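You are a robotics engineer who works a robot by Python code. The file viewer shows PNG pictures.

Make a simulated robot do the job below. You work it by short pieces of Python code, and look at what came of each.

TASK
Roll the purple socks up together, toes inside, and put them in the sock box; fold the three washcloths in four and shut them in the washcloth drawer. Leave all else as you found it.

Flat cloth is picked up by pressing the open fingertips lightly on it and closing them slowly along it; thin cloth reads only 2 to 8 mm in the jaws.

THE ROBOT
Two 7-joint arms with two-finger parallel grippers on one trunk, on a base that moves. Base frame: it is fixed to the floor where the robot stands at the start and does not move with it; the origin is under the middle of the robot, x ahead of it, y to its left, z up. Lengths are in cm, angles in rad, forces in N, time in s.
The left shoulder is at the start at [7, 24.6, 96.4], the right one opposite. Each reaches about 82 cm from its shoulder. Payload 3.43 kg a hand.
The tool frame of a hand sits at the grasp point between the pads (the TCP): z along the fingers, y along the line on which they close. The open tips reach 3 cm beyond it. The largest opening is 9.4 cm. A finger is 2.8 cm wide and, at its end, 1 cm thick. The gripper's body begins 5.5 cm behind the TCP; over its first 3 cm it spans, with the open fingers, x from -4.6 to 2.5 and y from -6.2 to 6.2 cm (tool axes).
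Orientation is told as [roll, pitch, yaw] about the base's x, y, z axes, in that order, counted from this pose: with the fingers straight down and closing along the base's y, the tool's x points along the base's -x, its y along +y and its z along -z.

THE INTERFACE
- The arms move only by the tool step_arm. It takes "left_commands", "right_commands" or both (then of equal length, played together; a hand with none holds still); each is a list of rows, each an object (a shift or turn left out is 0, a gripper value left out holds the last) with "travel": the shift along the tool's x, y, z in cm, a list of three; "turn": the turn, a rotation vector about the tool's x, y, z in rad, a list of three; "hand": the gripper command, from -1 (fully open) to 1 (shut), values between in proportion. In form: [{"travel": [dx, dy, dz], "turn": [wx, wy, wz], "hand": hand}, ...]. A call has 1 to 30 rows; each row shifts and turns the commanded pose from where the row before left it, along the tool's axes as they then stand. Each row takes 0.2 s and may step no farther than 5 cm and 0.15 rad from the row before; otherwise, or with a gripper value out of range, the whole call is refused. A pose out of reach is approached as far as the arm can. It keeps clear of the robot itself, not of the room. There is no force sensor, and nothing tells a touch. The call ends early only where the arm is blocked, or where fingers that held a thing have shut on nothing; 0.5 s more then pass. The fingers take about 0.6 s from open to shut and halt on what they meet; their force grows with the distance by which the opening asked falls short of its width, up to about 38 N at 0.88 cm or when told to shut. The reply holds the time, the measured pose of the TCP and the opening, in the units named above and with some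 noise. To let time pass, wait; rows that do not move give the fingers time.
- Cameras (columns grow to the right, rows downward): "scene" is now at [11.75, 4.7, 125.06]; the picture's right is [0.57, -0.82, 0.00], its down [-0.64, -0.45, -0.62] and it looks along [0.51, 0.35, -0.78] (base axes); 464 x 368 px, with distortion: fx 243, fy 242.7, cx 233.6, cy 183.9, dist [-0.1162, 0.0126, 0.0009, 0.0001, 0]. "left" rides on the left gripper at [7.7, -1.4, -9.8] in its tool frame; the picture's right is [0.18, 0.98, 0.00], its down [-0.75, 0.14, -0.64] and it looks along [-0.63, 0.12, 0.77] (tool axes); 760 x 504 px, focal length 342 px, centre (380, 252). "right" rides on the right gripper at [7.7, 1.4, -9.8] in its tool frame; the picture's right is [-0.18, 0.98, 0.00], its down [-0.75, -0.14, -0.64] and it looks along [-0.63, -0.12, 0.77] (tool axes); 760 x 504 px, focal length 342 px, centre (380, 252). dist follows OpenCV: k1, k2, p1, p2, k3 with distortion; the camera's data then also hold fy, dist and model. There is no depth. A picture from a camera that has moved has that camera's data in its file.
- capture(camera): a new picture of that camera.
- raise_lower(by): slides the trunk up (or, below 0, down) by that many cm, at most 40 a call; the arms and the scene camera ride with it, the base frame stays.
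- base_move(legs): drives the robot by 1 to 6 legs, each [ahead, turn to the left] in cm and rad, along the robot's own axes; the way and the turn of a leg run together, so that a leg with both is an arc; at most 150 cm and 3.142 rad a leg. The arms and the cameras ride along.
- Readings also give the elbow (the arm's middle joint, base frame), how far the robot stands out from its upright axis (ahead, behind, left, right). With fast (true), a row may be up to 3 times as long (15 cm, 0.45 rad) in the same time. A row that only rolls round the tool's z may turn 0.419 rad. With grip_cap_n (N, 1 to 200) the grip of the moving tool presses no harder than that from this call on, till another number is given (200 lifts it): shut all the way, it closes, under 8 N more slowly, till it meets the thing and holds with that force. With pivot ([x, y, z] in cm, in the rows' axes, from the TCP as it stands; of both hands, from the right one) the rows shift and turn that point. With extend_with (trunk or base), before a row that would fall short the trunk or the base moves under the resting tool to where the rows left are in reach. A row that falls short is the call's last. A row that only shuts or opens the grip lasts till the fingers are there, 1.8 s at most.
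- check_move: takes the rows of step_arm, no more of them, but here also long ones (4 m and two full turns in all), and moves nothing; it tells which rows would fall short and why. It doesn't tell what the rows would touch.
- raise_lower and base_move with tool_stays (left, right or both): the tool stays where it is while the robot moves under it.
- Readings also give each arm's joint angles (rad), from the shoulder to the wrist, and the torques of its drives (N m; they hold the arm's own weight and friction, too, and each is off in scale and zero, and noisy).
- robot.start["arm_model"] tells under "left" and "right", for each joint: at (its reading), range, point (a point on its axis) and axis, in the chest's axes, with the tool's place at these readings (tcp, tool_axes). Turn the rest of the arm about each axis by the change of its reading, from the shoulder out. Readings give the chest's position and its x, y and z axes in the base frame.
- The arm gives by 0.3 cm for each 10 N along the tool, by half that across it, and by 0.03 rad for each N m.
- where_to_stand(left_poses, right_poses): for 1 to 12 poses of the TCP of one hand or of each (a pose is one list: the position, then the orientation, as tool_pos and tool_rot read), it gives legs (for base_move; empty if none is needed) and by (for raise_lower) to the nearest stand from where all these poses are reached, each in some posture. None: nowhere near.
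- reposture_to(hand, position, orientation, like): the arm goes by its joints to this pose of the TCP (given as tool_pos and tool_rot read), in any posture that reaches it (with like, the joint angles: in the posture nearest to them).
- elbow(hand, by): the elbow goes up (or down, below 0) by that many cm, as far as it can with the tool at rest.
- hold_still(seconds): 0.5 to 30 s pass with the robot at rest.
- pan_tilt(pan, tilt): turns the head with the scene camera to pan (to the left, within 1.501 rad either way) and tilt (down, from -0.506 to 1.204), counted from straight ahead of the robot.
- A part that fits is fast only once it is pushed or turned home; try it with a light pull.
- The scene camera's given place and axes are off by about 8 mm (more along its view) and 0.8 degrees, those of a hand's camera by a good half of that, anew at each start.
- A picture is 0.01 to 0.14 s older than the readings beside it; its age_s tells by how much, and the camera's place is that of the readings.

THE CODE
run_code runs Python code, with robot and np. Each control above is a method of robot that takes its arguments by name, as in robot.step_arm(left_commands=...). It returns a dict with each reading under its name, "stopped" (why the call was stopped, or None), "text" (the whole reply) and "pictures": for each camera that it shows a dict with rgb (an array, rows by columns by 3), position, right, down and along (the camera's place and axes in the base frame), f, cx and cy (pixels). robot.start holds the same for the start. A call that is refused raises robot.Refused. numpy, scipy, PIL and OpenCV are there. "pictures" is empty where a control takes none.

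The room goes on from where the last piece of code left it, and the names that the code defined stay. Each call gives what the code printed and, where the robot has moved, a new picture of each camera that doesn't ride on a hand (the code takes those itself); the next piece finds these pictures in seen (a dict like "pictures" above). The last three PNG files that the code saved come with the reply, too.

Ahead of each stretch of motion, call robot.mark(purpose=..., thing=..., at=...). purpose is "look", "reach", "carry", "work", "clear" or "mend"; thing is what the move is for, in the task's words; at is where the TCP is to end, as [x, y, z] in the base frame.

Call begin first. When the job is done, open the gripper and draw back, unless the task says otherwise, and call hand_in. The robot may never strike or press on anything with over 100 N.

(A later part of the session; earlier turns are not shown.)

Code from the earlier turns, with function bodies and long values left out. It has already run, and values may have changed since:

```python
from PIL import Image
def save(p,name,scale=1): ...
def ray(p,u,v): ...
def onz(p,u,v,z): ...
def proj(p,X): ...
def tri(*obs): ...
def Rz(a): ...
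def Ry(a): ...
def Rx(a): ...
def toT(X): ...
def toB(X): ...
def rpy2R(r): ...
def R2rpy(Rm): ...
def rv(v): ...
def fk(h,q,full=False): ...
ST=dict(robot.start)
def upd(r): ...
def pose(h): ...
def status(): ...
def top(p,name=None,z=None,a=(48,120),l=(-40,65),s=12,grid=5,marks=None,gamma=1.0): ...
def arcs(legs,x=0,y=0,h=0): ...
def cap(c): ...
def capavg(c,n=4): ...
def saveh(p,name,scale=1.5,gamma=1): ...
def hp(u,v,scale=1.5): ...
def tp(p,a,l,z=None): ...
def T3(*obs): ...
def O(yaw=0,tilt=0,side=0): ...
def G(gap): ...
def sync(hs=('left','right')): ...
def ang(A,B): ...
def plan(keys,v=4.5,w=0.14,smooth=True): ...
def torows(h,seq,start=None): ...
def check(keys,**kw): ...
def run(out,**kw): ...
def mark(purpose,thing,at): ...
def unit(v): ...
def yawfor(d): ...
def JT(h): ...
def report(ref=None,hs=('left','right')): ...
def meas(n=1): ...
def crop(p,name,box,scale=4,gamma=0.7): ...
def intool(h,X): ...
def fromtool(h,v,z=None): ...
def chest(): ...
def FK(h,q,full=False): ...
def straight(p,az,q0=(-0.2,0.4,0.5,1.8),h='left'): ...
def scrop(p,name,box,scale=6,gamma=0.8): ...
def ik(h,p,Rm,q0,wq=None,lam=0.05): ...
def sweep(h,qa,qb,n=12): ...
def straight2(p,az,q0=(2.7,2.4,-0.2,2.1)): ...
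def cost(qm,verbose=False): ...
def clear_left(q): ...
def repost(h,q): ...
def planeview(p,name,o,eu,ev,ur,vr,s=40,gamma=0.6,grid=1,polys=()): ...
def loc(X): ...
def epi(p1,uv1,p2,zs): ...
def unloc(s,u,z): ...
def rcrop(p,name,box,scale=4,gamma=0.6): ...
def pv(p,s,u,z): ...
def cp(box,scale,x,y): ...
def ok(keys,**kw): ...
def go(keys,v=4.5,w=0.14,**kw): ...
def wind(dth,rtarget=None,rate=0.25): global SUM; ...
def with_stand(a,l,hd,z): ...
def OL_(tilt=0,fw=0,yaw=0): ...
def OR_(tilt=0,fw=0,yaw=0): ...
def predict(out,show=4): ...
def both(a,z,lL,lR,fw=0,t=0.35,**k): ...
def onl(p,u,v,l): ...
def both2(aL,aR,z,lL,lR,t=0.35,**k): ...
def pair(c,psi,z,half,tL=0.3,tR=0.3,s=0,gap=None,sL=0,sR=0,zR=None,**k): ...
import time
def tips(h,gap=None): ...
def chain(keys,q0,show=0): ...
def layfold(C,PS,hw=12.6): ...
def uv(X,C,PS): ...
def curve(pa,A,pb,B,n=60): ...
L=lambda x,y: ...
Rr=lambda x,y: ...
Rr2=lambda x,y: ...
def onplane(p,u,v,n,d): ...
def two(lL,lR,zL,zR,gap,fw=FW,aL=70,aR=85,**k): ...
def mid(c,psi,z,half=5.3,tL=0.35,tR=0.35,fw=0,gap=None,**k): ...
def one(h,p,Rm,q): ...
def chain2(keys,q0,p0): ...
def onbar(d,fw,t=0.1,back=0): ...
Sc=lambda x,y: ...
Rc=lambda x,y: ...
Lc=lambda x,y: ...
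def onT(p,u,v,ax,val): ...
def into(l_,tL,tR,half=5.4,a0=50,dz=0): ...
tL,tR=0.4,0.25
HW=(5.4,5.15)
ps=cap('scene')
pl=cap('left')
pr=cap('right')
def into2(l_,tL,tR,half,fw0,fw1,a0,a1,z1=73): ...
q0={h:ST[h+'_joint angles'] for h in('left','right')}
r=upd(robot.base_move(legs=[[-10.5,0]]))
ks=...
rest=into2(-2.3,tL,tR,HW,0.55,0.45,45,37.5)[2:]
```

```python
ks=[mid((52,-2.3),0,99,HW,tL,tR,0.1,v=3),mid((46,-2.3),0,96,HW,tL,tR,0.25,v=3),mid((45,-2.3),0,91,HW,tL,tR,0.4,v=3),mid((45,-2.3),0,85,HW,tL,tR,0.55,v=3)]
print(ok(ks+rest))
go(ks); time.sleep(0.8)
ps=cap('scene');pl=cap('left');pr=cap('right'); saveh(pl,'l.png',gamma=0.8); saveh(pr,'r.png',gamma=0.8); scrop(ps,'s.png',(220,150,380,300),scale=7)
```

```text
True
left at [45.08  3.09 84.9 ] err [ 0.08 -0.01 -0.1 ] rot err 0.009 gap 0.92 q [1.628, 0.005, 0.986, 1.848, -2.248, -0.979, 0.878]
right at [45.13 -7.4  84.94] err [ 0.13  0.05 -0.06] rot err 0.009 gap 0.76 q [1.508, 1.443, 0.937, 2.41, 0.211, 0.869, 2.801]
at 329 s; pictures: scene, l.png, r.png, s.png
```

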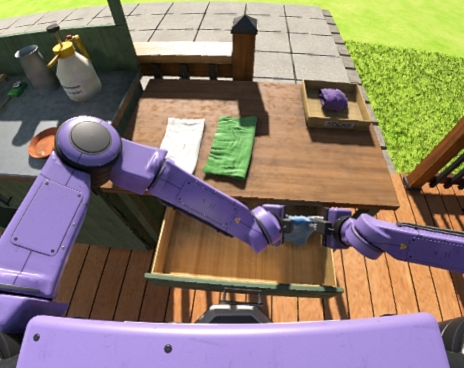

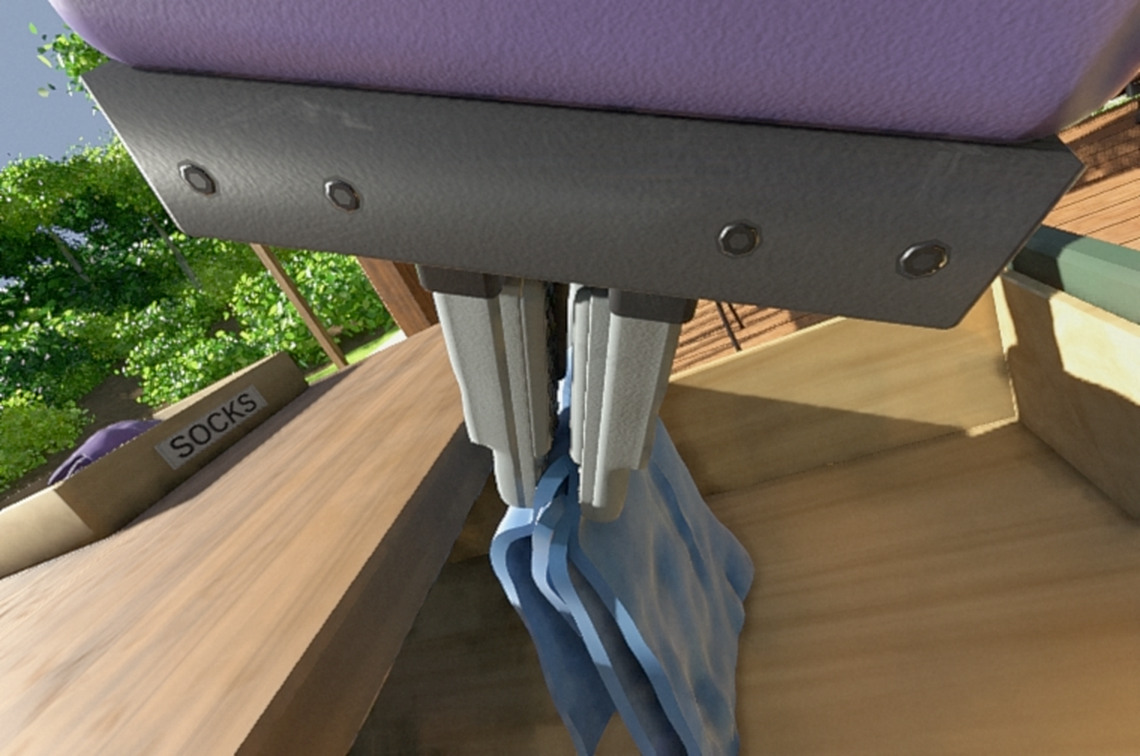

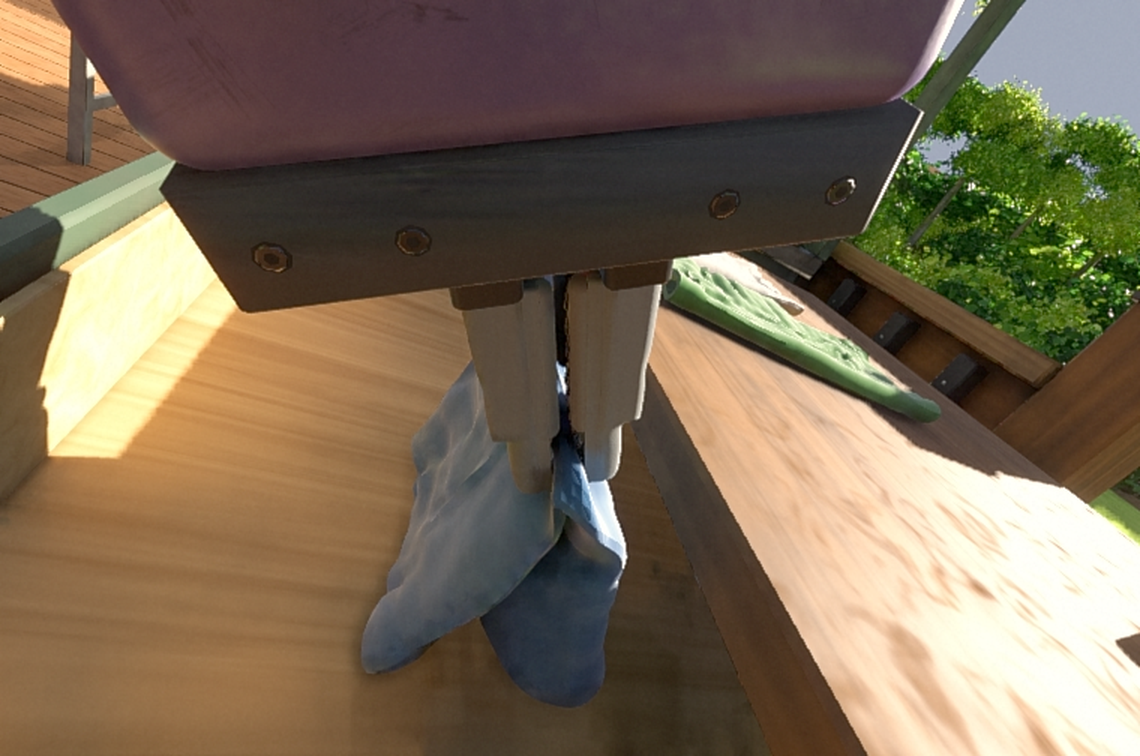

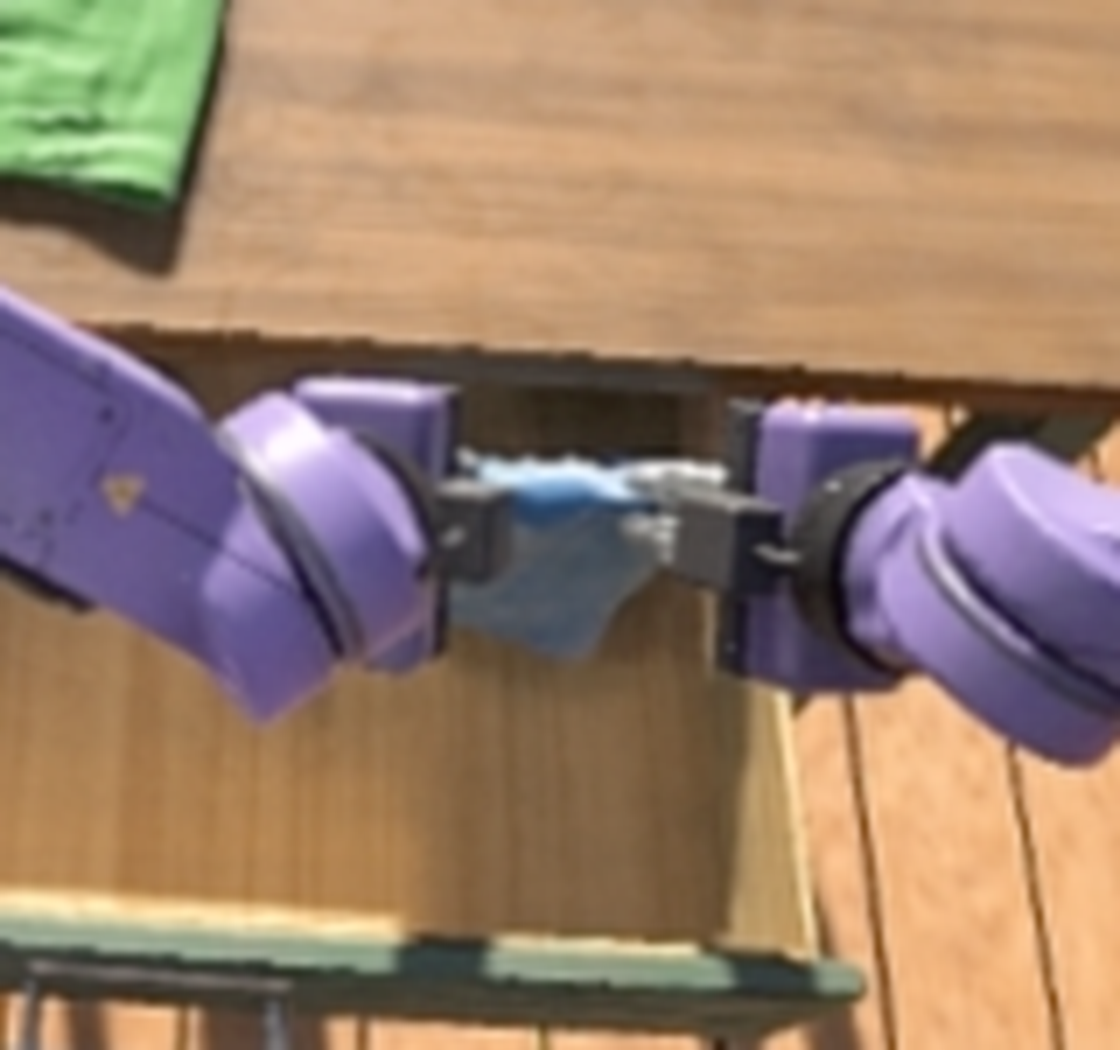

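```python
print('near tube end',T3((pr,*hp(372,670)),(pl,*hp(752,575))),T3((pr,*hp(372,670)),(ps,220+575/7-.5,150+660/7-.5)))
print('near half, open corner (right cam)',onT(pr,*hp(413,440),1,5),onT(pr,*hp(413,440),1,7))
print('far tube end',onT(pr,*hp(560,700),1,-9),onT(pr,*hp(560,700),1,-8))
print('tips',tips('right'))
print('floor', onT(pl,*hp(1018,417),1,-12.5),onT(pl,*hp(710,497),1,-12.5), T3((pl,*hp(1018,417)),(ps,220+725/7-.5,150+960/7-.5)))
```

```text
near tube end (array([44.92, -5.89, 68.52]), [0.04, 0.04]) (array([45.  , -6.09, 69.01]), [0.16, 0.16])
near half, open corner (right cam) [44.95  5.   71.46] [45.4   7.   69.74]
far tube end [50.61 -9.   73.31] [51.9  -8.   71.23]
tips [array([47.12, -7.91, 82.37]), array([46.47, -7.91, 81.98])]
floor [ 30.15 -12.5   68.45] [ 46.52 -12.5   68.58] (array([ 31.16, -11.37,  69.79]), [0.56, 0.56])
at 329 s; pictures: none, as the robot has not moved
```

```python
def dr(a_,z,fw,l_=-2.3,**k): return mid((a_,l_),0,z,HW,tL,tR,fw,**k)
ks1=[dr(46.5,86,0.55,n=2),dr(49.7,85.6,0.55,n=2),dr(48.8,84.5,0.55,n=2),dr(46,83.5,0.55,n=2),dr(42.6,81.2,0.5,n=3)]
ks2=[dr(40.2,78.2,0.42,n=2),dr(39,75.5,0.33,n=2),dr(38.7,73.4,0.25,n=2)]
print(ok(ks1+ks2))
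mark('carry','blue washcloth',[38.7,3.1,73.4])
go(ks1)
ps=cap('scene');pl=capavg('left');pr=capavg('right'); saveh(pl,'l.png',gamma=0.7); saveh(pr,'r.png',gamma=0.7)
```

```text
True
left at [42.73  3.08 81.06] err [ 0.13 -0.02 -0.14] rot err 0.006 gap 0.92 q [1.527, -0.019, 0.948, 1.817, -2.313, -0.986, 0.916]
right at [42.74 -7.41 81.09] err [ 0.14  0.04 -0.11] rot err 0.006 gap 0.76 q [1.414, 1.391, 0.892, 2.368, 0.084, 0.836, 2.929]
at 333 s; pictures: scene, l.png, r.png
```

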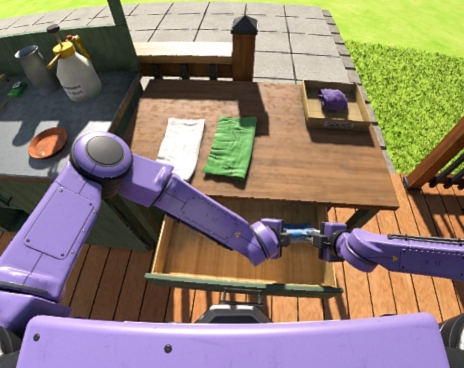

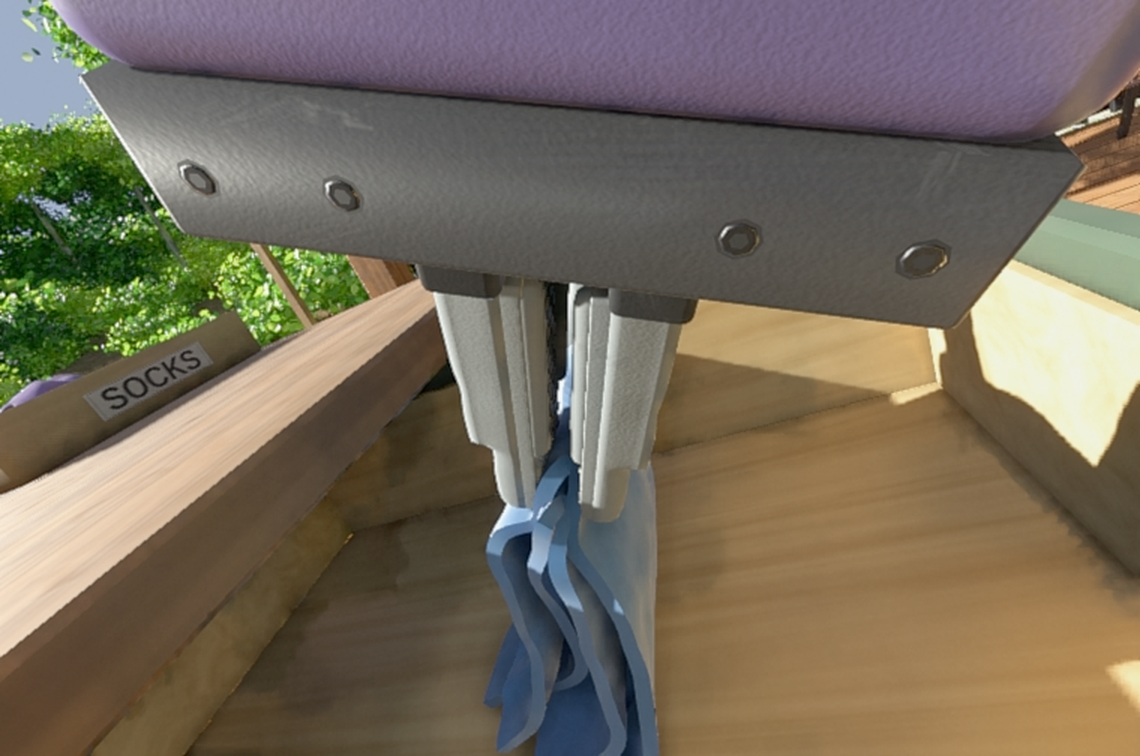

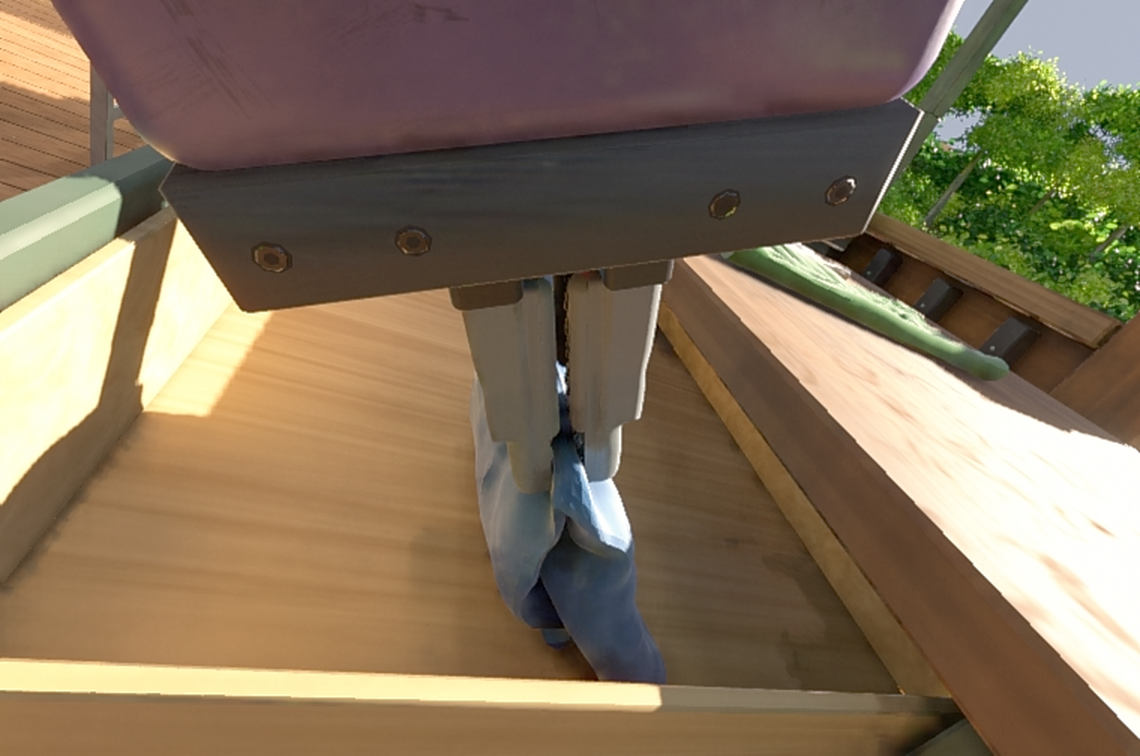

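```python
go(ks2)
ps=cap('scene');pl=capavg('left');pr=capavg('right'); saveh(pl,'l.png',gamma=0.7); saveh(pr,'r.png',gamma=0.7)
```

```text
left at [38.9   3.07 73.59] err [ 0.2  -0.03  0.19] rot err 0.013 gap 0.94 q [1.4, -0.068, 0.866, 1.67, -2.243, -0.756, 0.808]
right at [38.85 -7.36 73.39] err [ 0.15  0.09 -0.01] rot err 0.007 gap 0.74 q [1.306, 1.225, 0.857, 2.194, 0.293, 0.735, 2.939]
at 334 s; pictures: scene, l.png, r.png
```

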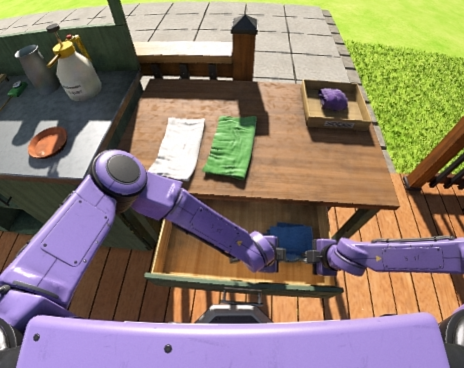

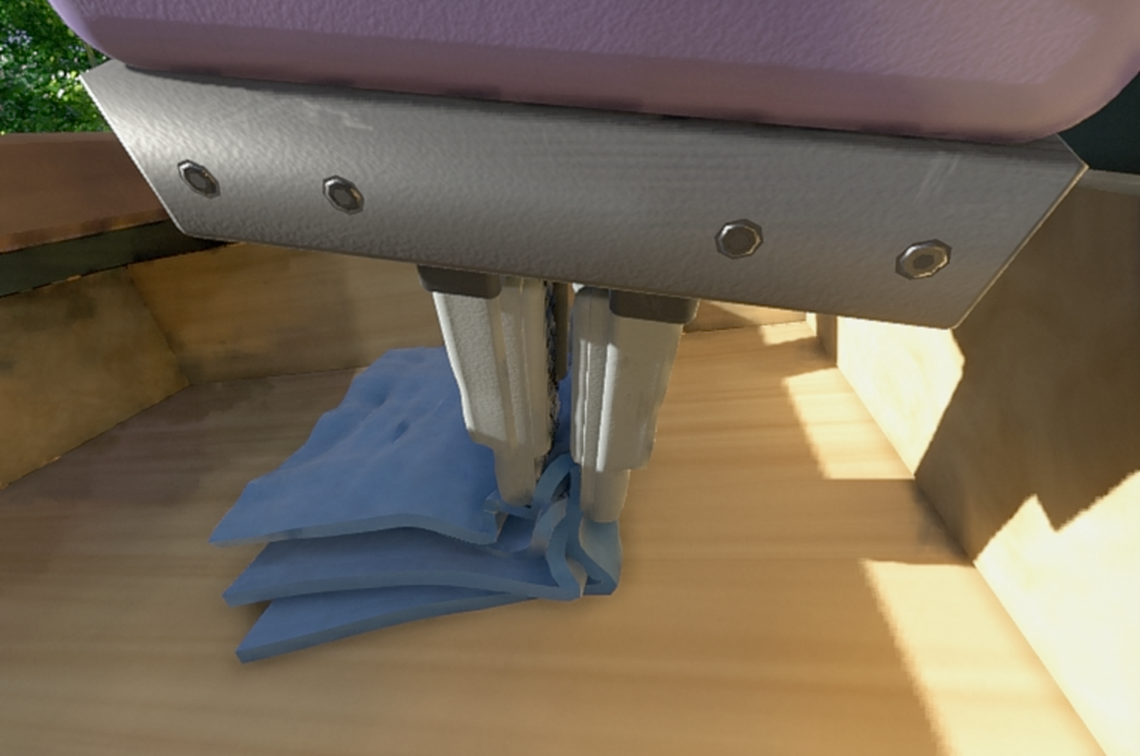

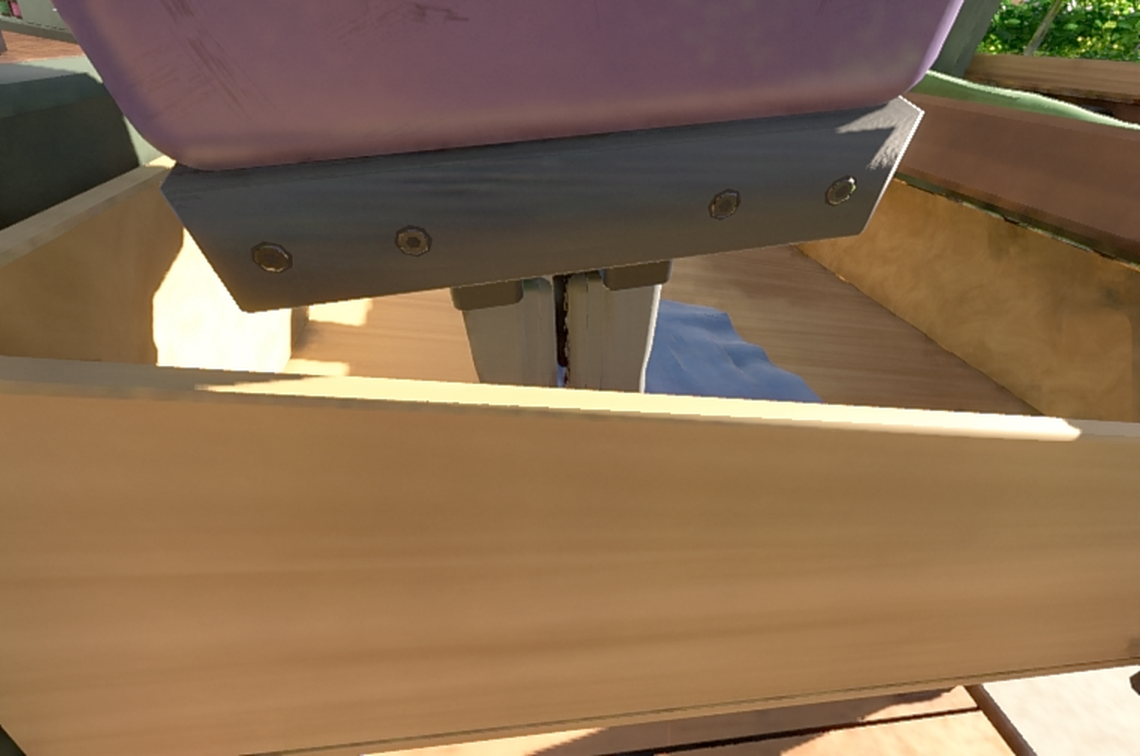

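```python
print(HW,tL,tR)
status()
```

```text
(5.4, 5.15) 0.4 0.25
left [38.9   3.07 73.59] [ 0.28 -0.39 -1.68] gap 0.94 q [1.4, -0.068, 0.866, 1.67, -2.243, -0.756, 0.808] elb [ 38.27  36.4  111.5 ]
right [38.85 -7.36 73.39] [-0.26 -0.24  1.63] gap 0.74 q [1.306, 1.225, 0.857, 2.194, 0.293, 0.735, 2.939] elb [ 26.74 -36.18 113.3 ]
t 334.4 base [ 5.01 13.5 ] 0.075 chest [  4.83  13.36 118.3 ] out [41.0, 27.0, 31.0, 59.0] stopped None
at 334 s; pictures: none, as the robot has not moved
```

```python
pl=cap('left');pr=cap('right');ps=cap('scene')
saveh(pl,'l.png',gamma=0.7);saveh(pr,'r.png',gamma=0.7)
Image.fromarray(np.asarray(ps['rgb'])).resize((1160,920),Image.LANCZOS).save('s.png')
```

```text
at 334 s; pictures: l.png, r.png, s.png
```

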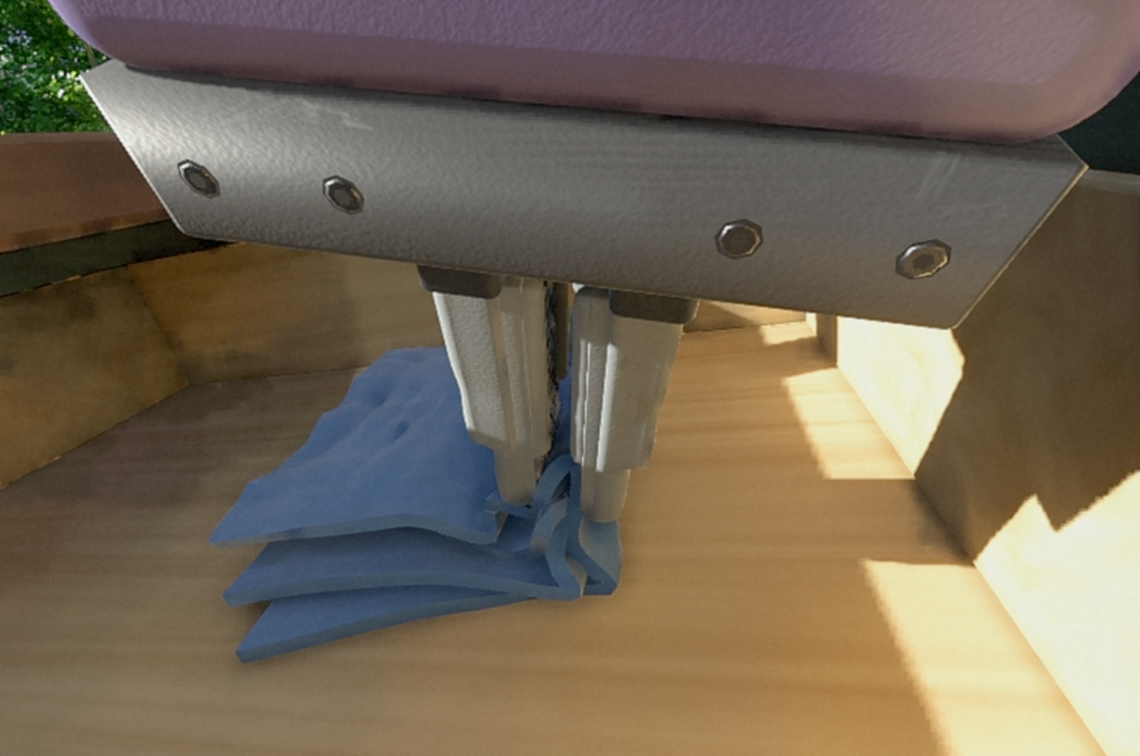

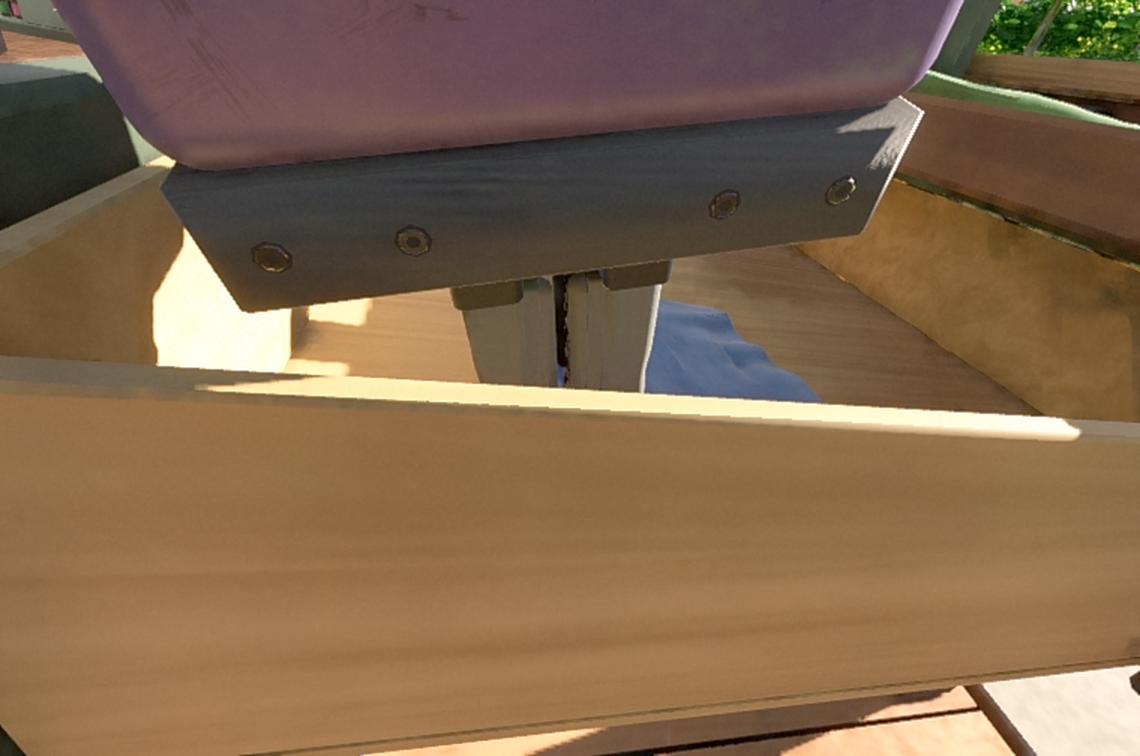

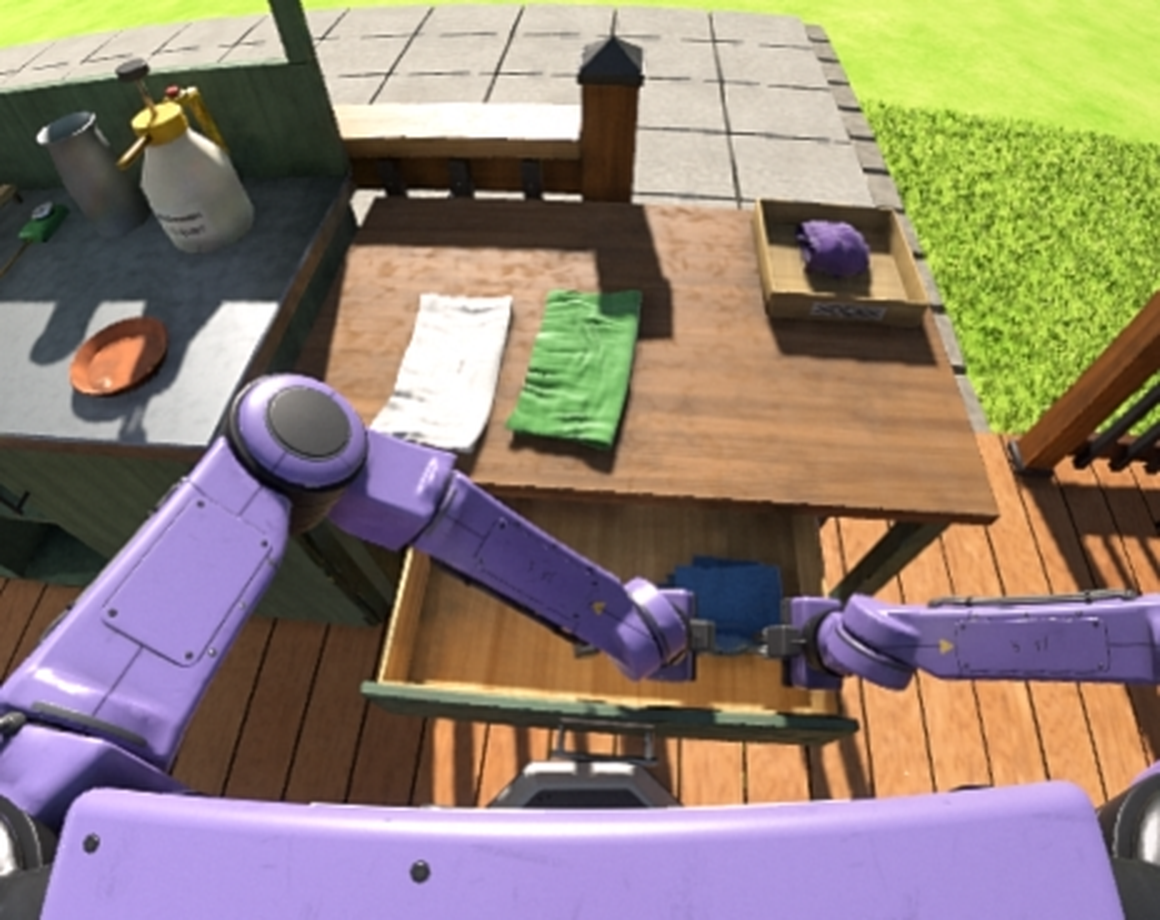

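```python
mark('clear','blue washcloth',[40,3,84])
go([dr(38.7,73.9,0.25,gap=2.4,n=3),dr(38.8,75.3,0.25,gap=3.6,n=2),dr(39.3,78.5,0.22,gap=4.5,n=2),dr(40.5,84,0.15,gap=5.0,n=2)])
pl=cap('left');pr=cap('right')
saveh(pl,'l.png',gamma=0.7);saveh(pr,'r.png',gamma=0.7)
```

```text
left at [40.7   3.14 83.95] err [ 0.2   0.04 -0.05] rot err 0.006 gap 5.08 q [1.703, -0.007, 0.97, 1.817, -1.735, -0.696, 0.529]
right at [40.61 -7.47 83.95] err [ 0.11 -0.02 -0.05] rot err 0.006 gap 5.06 q [1.597, 1.421, 0.932, 2.377, 0.799, 1.012, 2.435]
at 337 s; pictures: scene, l.png, r.png
```

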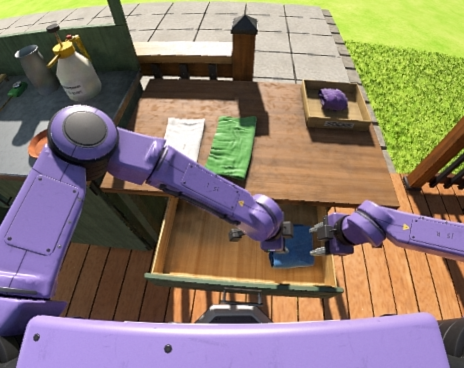

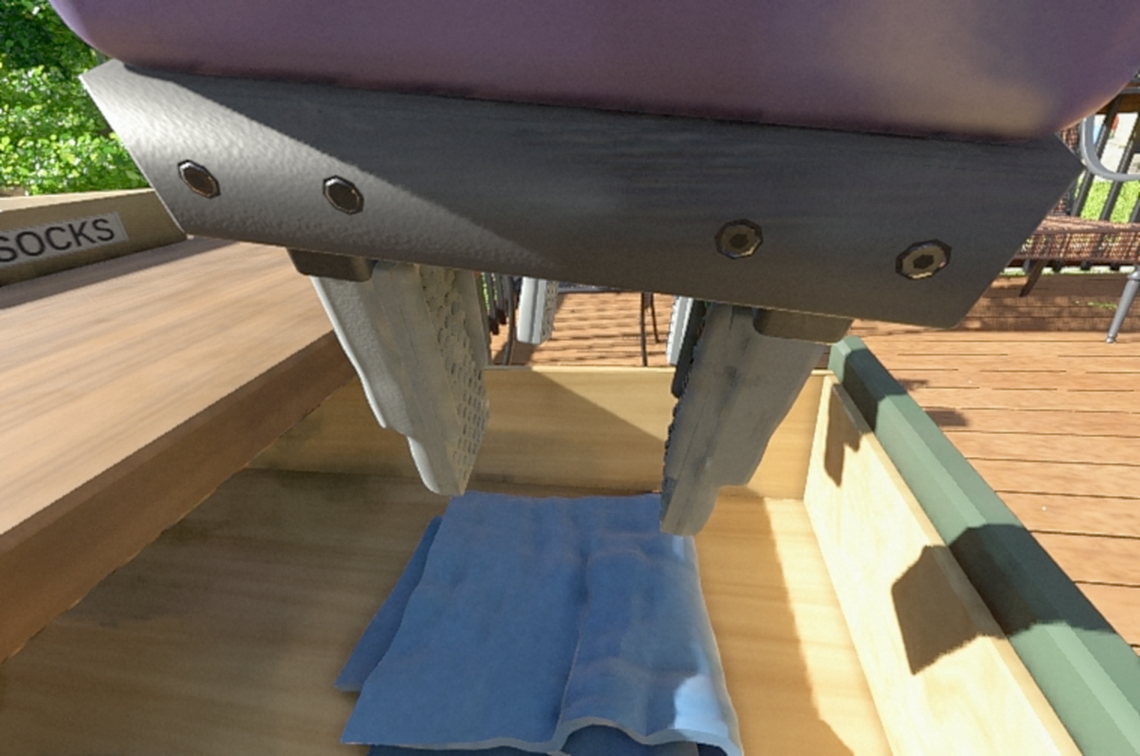

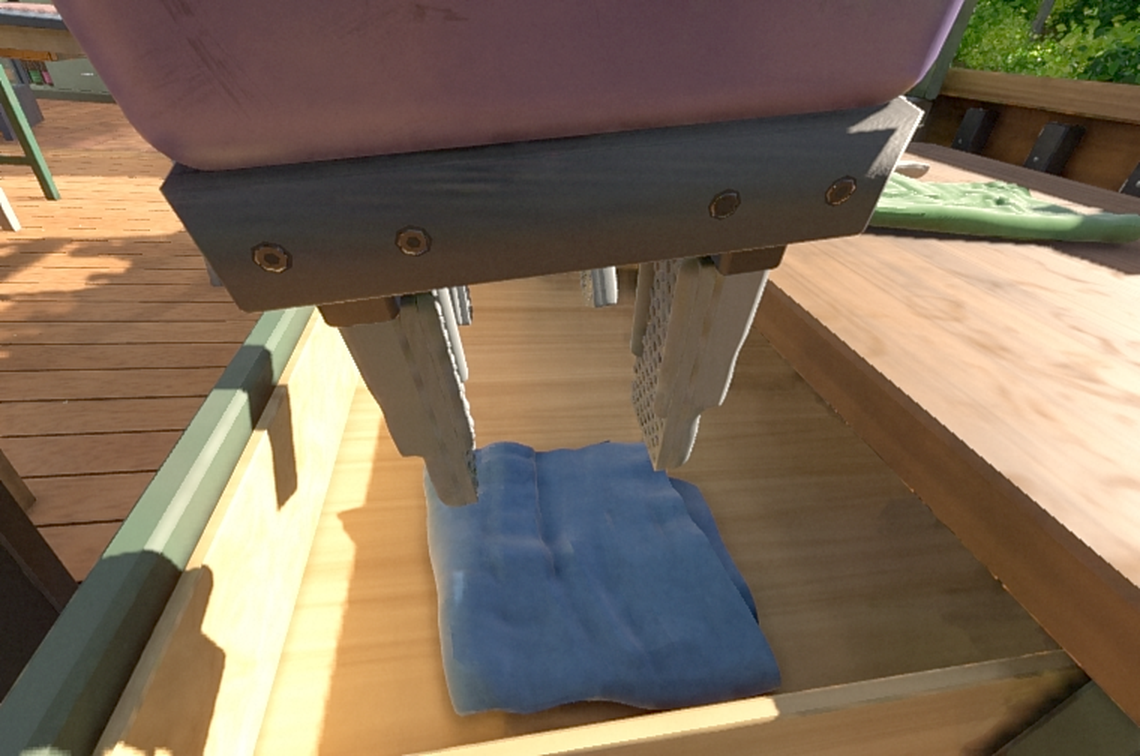

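```python
top(pr,'a.png',z=70.3,a=(28,58),l=(-16,14),s=28,gamma=0.7)
top(pl,'b.png',z=70.3,a=(28,58),l=(-16,14),s=28,gamma=0.7)
ps=seen['scene']
top(ps,'c.png',z=83,a=(52,96),l=(0,52),s=20)
```

```text
at 337 s; pictures: a.png, b.png, c.png
```

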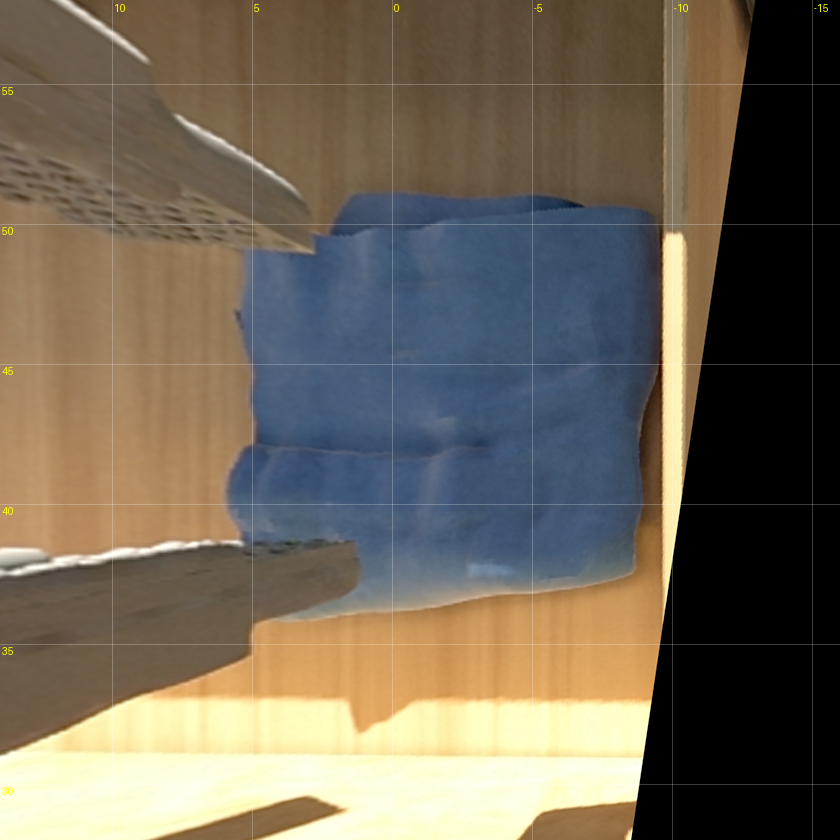

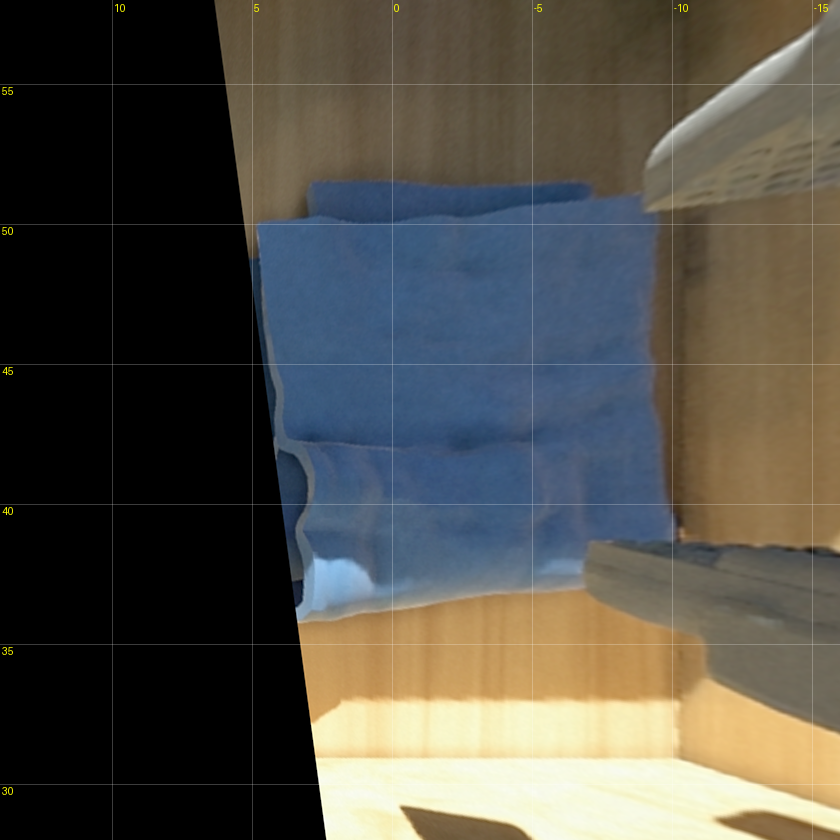

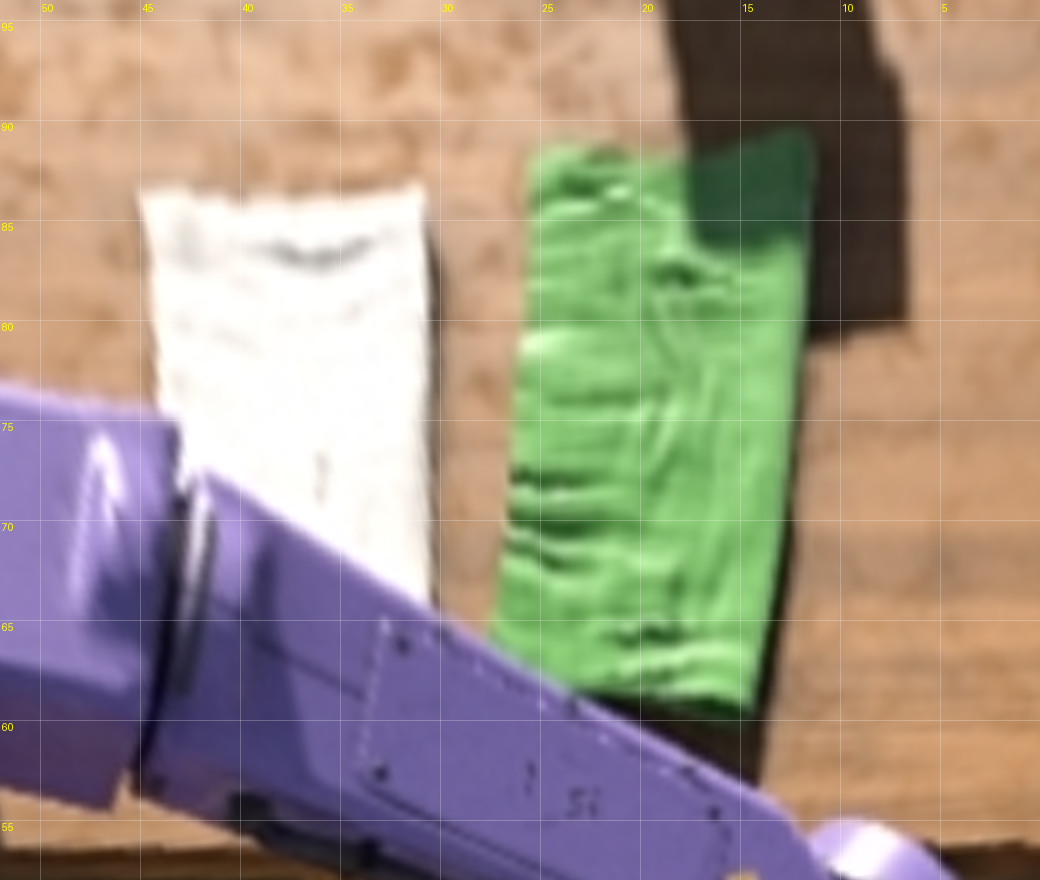

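```python
HW=(5.4,5.15); tL=0.33; tR=0.33
keys=[mid((45,2.5),0,92,HW,0.38,0.28,0.08,gap=5.6),mid((54,11),-0.04,95,HW,0.35,0.3,0.0,gap=5.6),mid((63.6,18.3),-0.09,93.5,HW,tL,tR,0,gap=5.6)]
out=plan(keys); print(len(out['left']),ok(out)); print(predict(out))
```

```text
9 True
left 0 [42.    4.7  86.67] [ 1.76  0.07  1.    1.86 -1.59 -0.71  0.41] 0.0 elb [ 38.78  40.13 122.36]
left 4 [51.14 13.56 94.  ] [ 1.77  0.38  1.17  1.73 -1.01 -1.03 -0.19] 0.0 elb [ 36.86  48.74 122.78]
left 8 [64.09 23.68 93.5 ] [ 1.62  0.36  1.28  1.14 -0.73 -1.37 -0.68] 0.0 elb [ 37.45  48.09 118.82]
right 0 [42.   -5.85 86.67] [1.65 1.37 0.99 2.37 0.91 1.09 2.41] 0.0 elb [ 24.31 -37.82 117.45]
right 4 [50.86  3.02 94.  ] [1.72 0.95 1.22 2.04 1.31 1.23 2.38] 0.0 elb [ 34.53 -31.02 120.31]
right 8 [63.14 13.17 93.5 ] [1.6  0.45 1.33 1.36 1.48 1.26 2.23] 0.0 elb [ 41.85 -18.43 118.48]
None
at 337 s; pictures: scene
```

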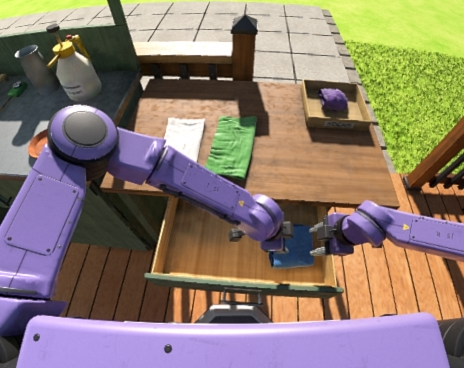

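```python
mark('reach','green washcloth',[74.3,24.4,85.6])
go(keys)
upd(robot.base_move(legs=[[10.5,0]])); sync(); status()
pl=cap('left');pr=cap('right')
top(pl,'a.png',z=83,a=(54,94),l=(4,36),s=24,gamma=0.9)
top(pr,'b.png',z=83,a=(54,94),l=(4,36),s=24,gamma=0.9)
```

```text
left at [64.29 23.75 93.37] err [ 0.2   0.07 -0.13] rot err 0.003 gap 5.61 q [1.627, 0.344, 1.244, 1.122, -0.7, -1.361, -0.707]
right at [63.32 13.21 93.44] err [ 0.18  0.04 -0.06] rot err 0.005 gap 5.66 q [1.611, 0.435, 1.304, 1.339, 1.513, 1.243, 2.213]
left [74.74 24.5  93.47] [-0.   -0.33 -1.66] gap 5.61 q [1.627, 0.344, 1.244, 1.122, -0.696, -1.363, -0.707] elb [ 48.17  48.57 119.2 ]
right [73.81 13.99 93.48] [ 0.   -0.33  1.48] gap 5.66 q [1.611, 0.436, 1.304, 1.34, 1.511, 1.241, 2.215] elb [ 52.42 -17.35 118.9 ]
t 341.4 base [15.89 14.19] 0.081 chest [ 15.35  14.17 118.56] out [67.0, 27.0, 40.0, 42.0] stopped None
at 341 s; pictures: scene, a.png, b.png
```

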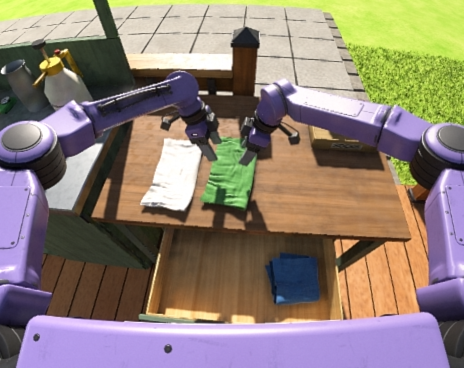

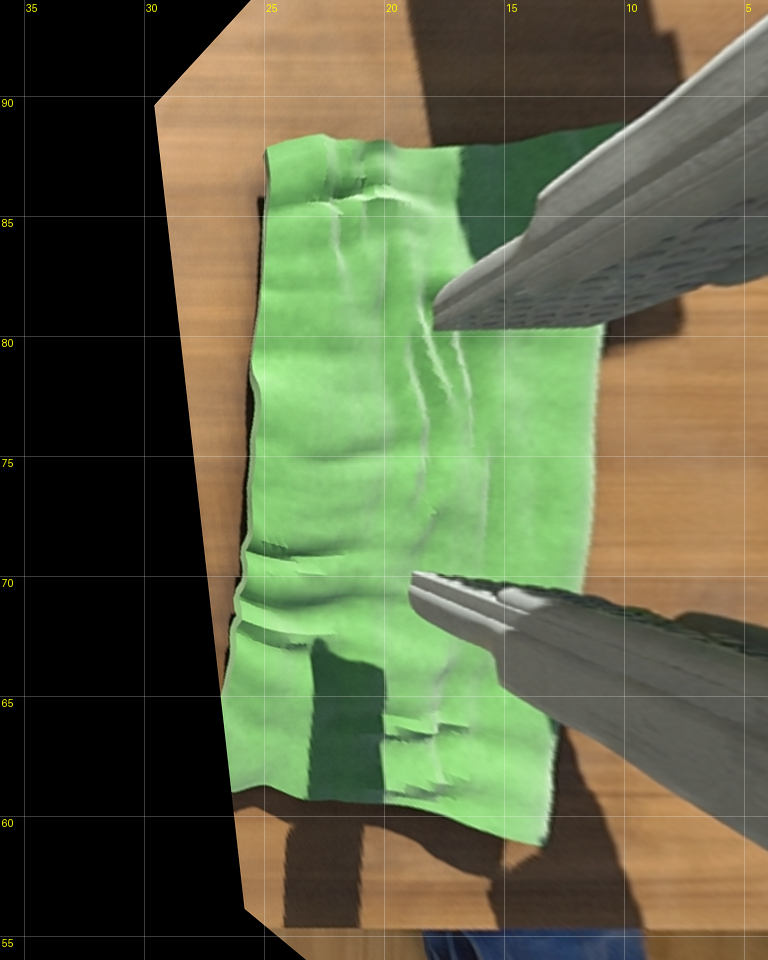

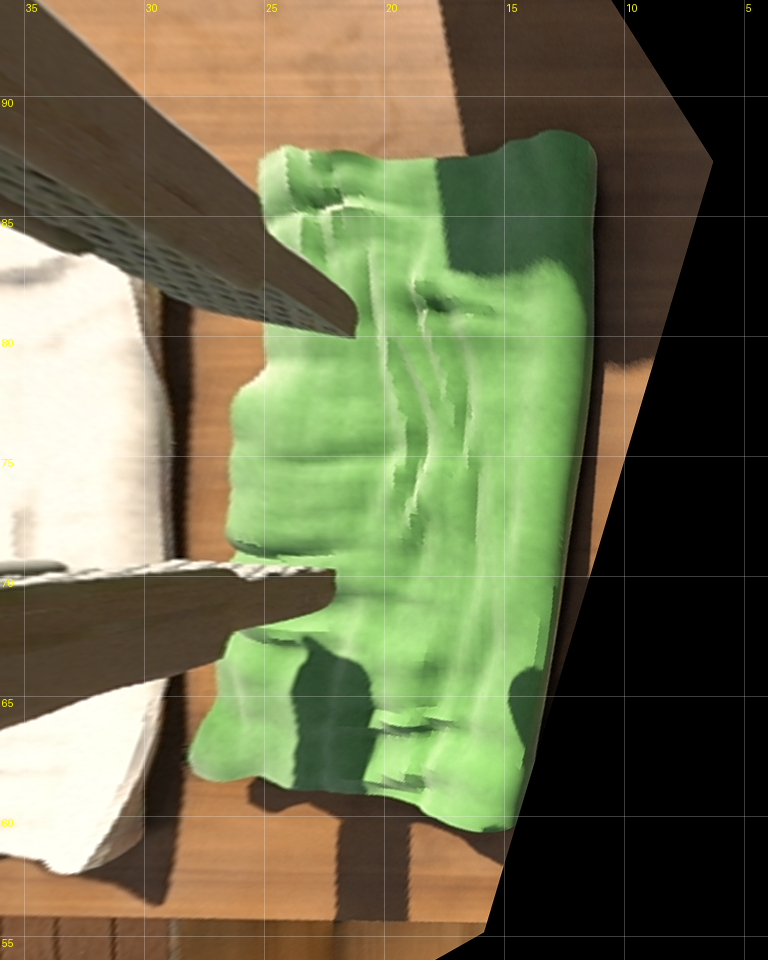

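```python
saveh(pl,'l.png',gamma=0.8);saveh(pr,'r.png',gamma=0.8)
top(seen['scene'],'c.png',z=83,a=(52,96),l=(0,52),s=20)
```

```text
at 341 s; pictures: l.png, r.png, c.png
```

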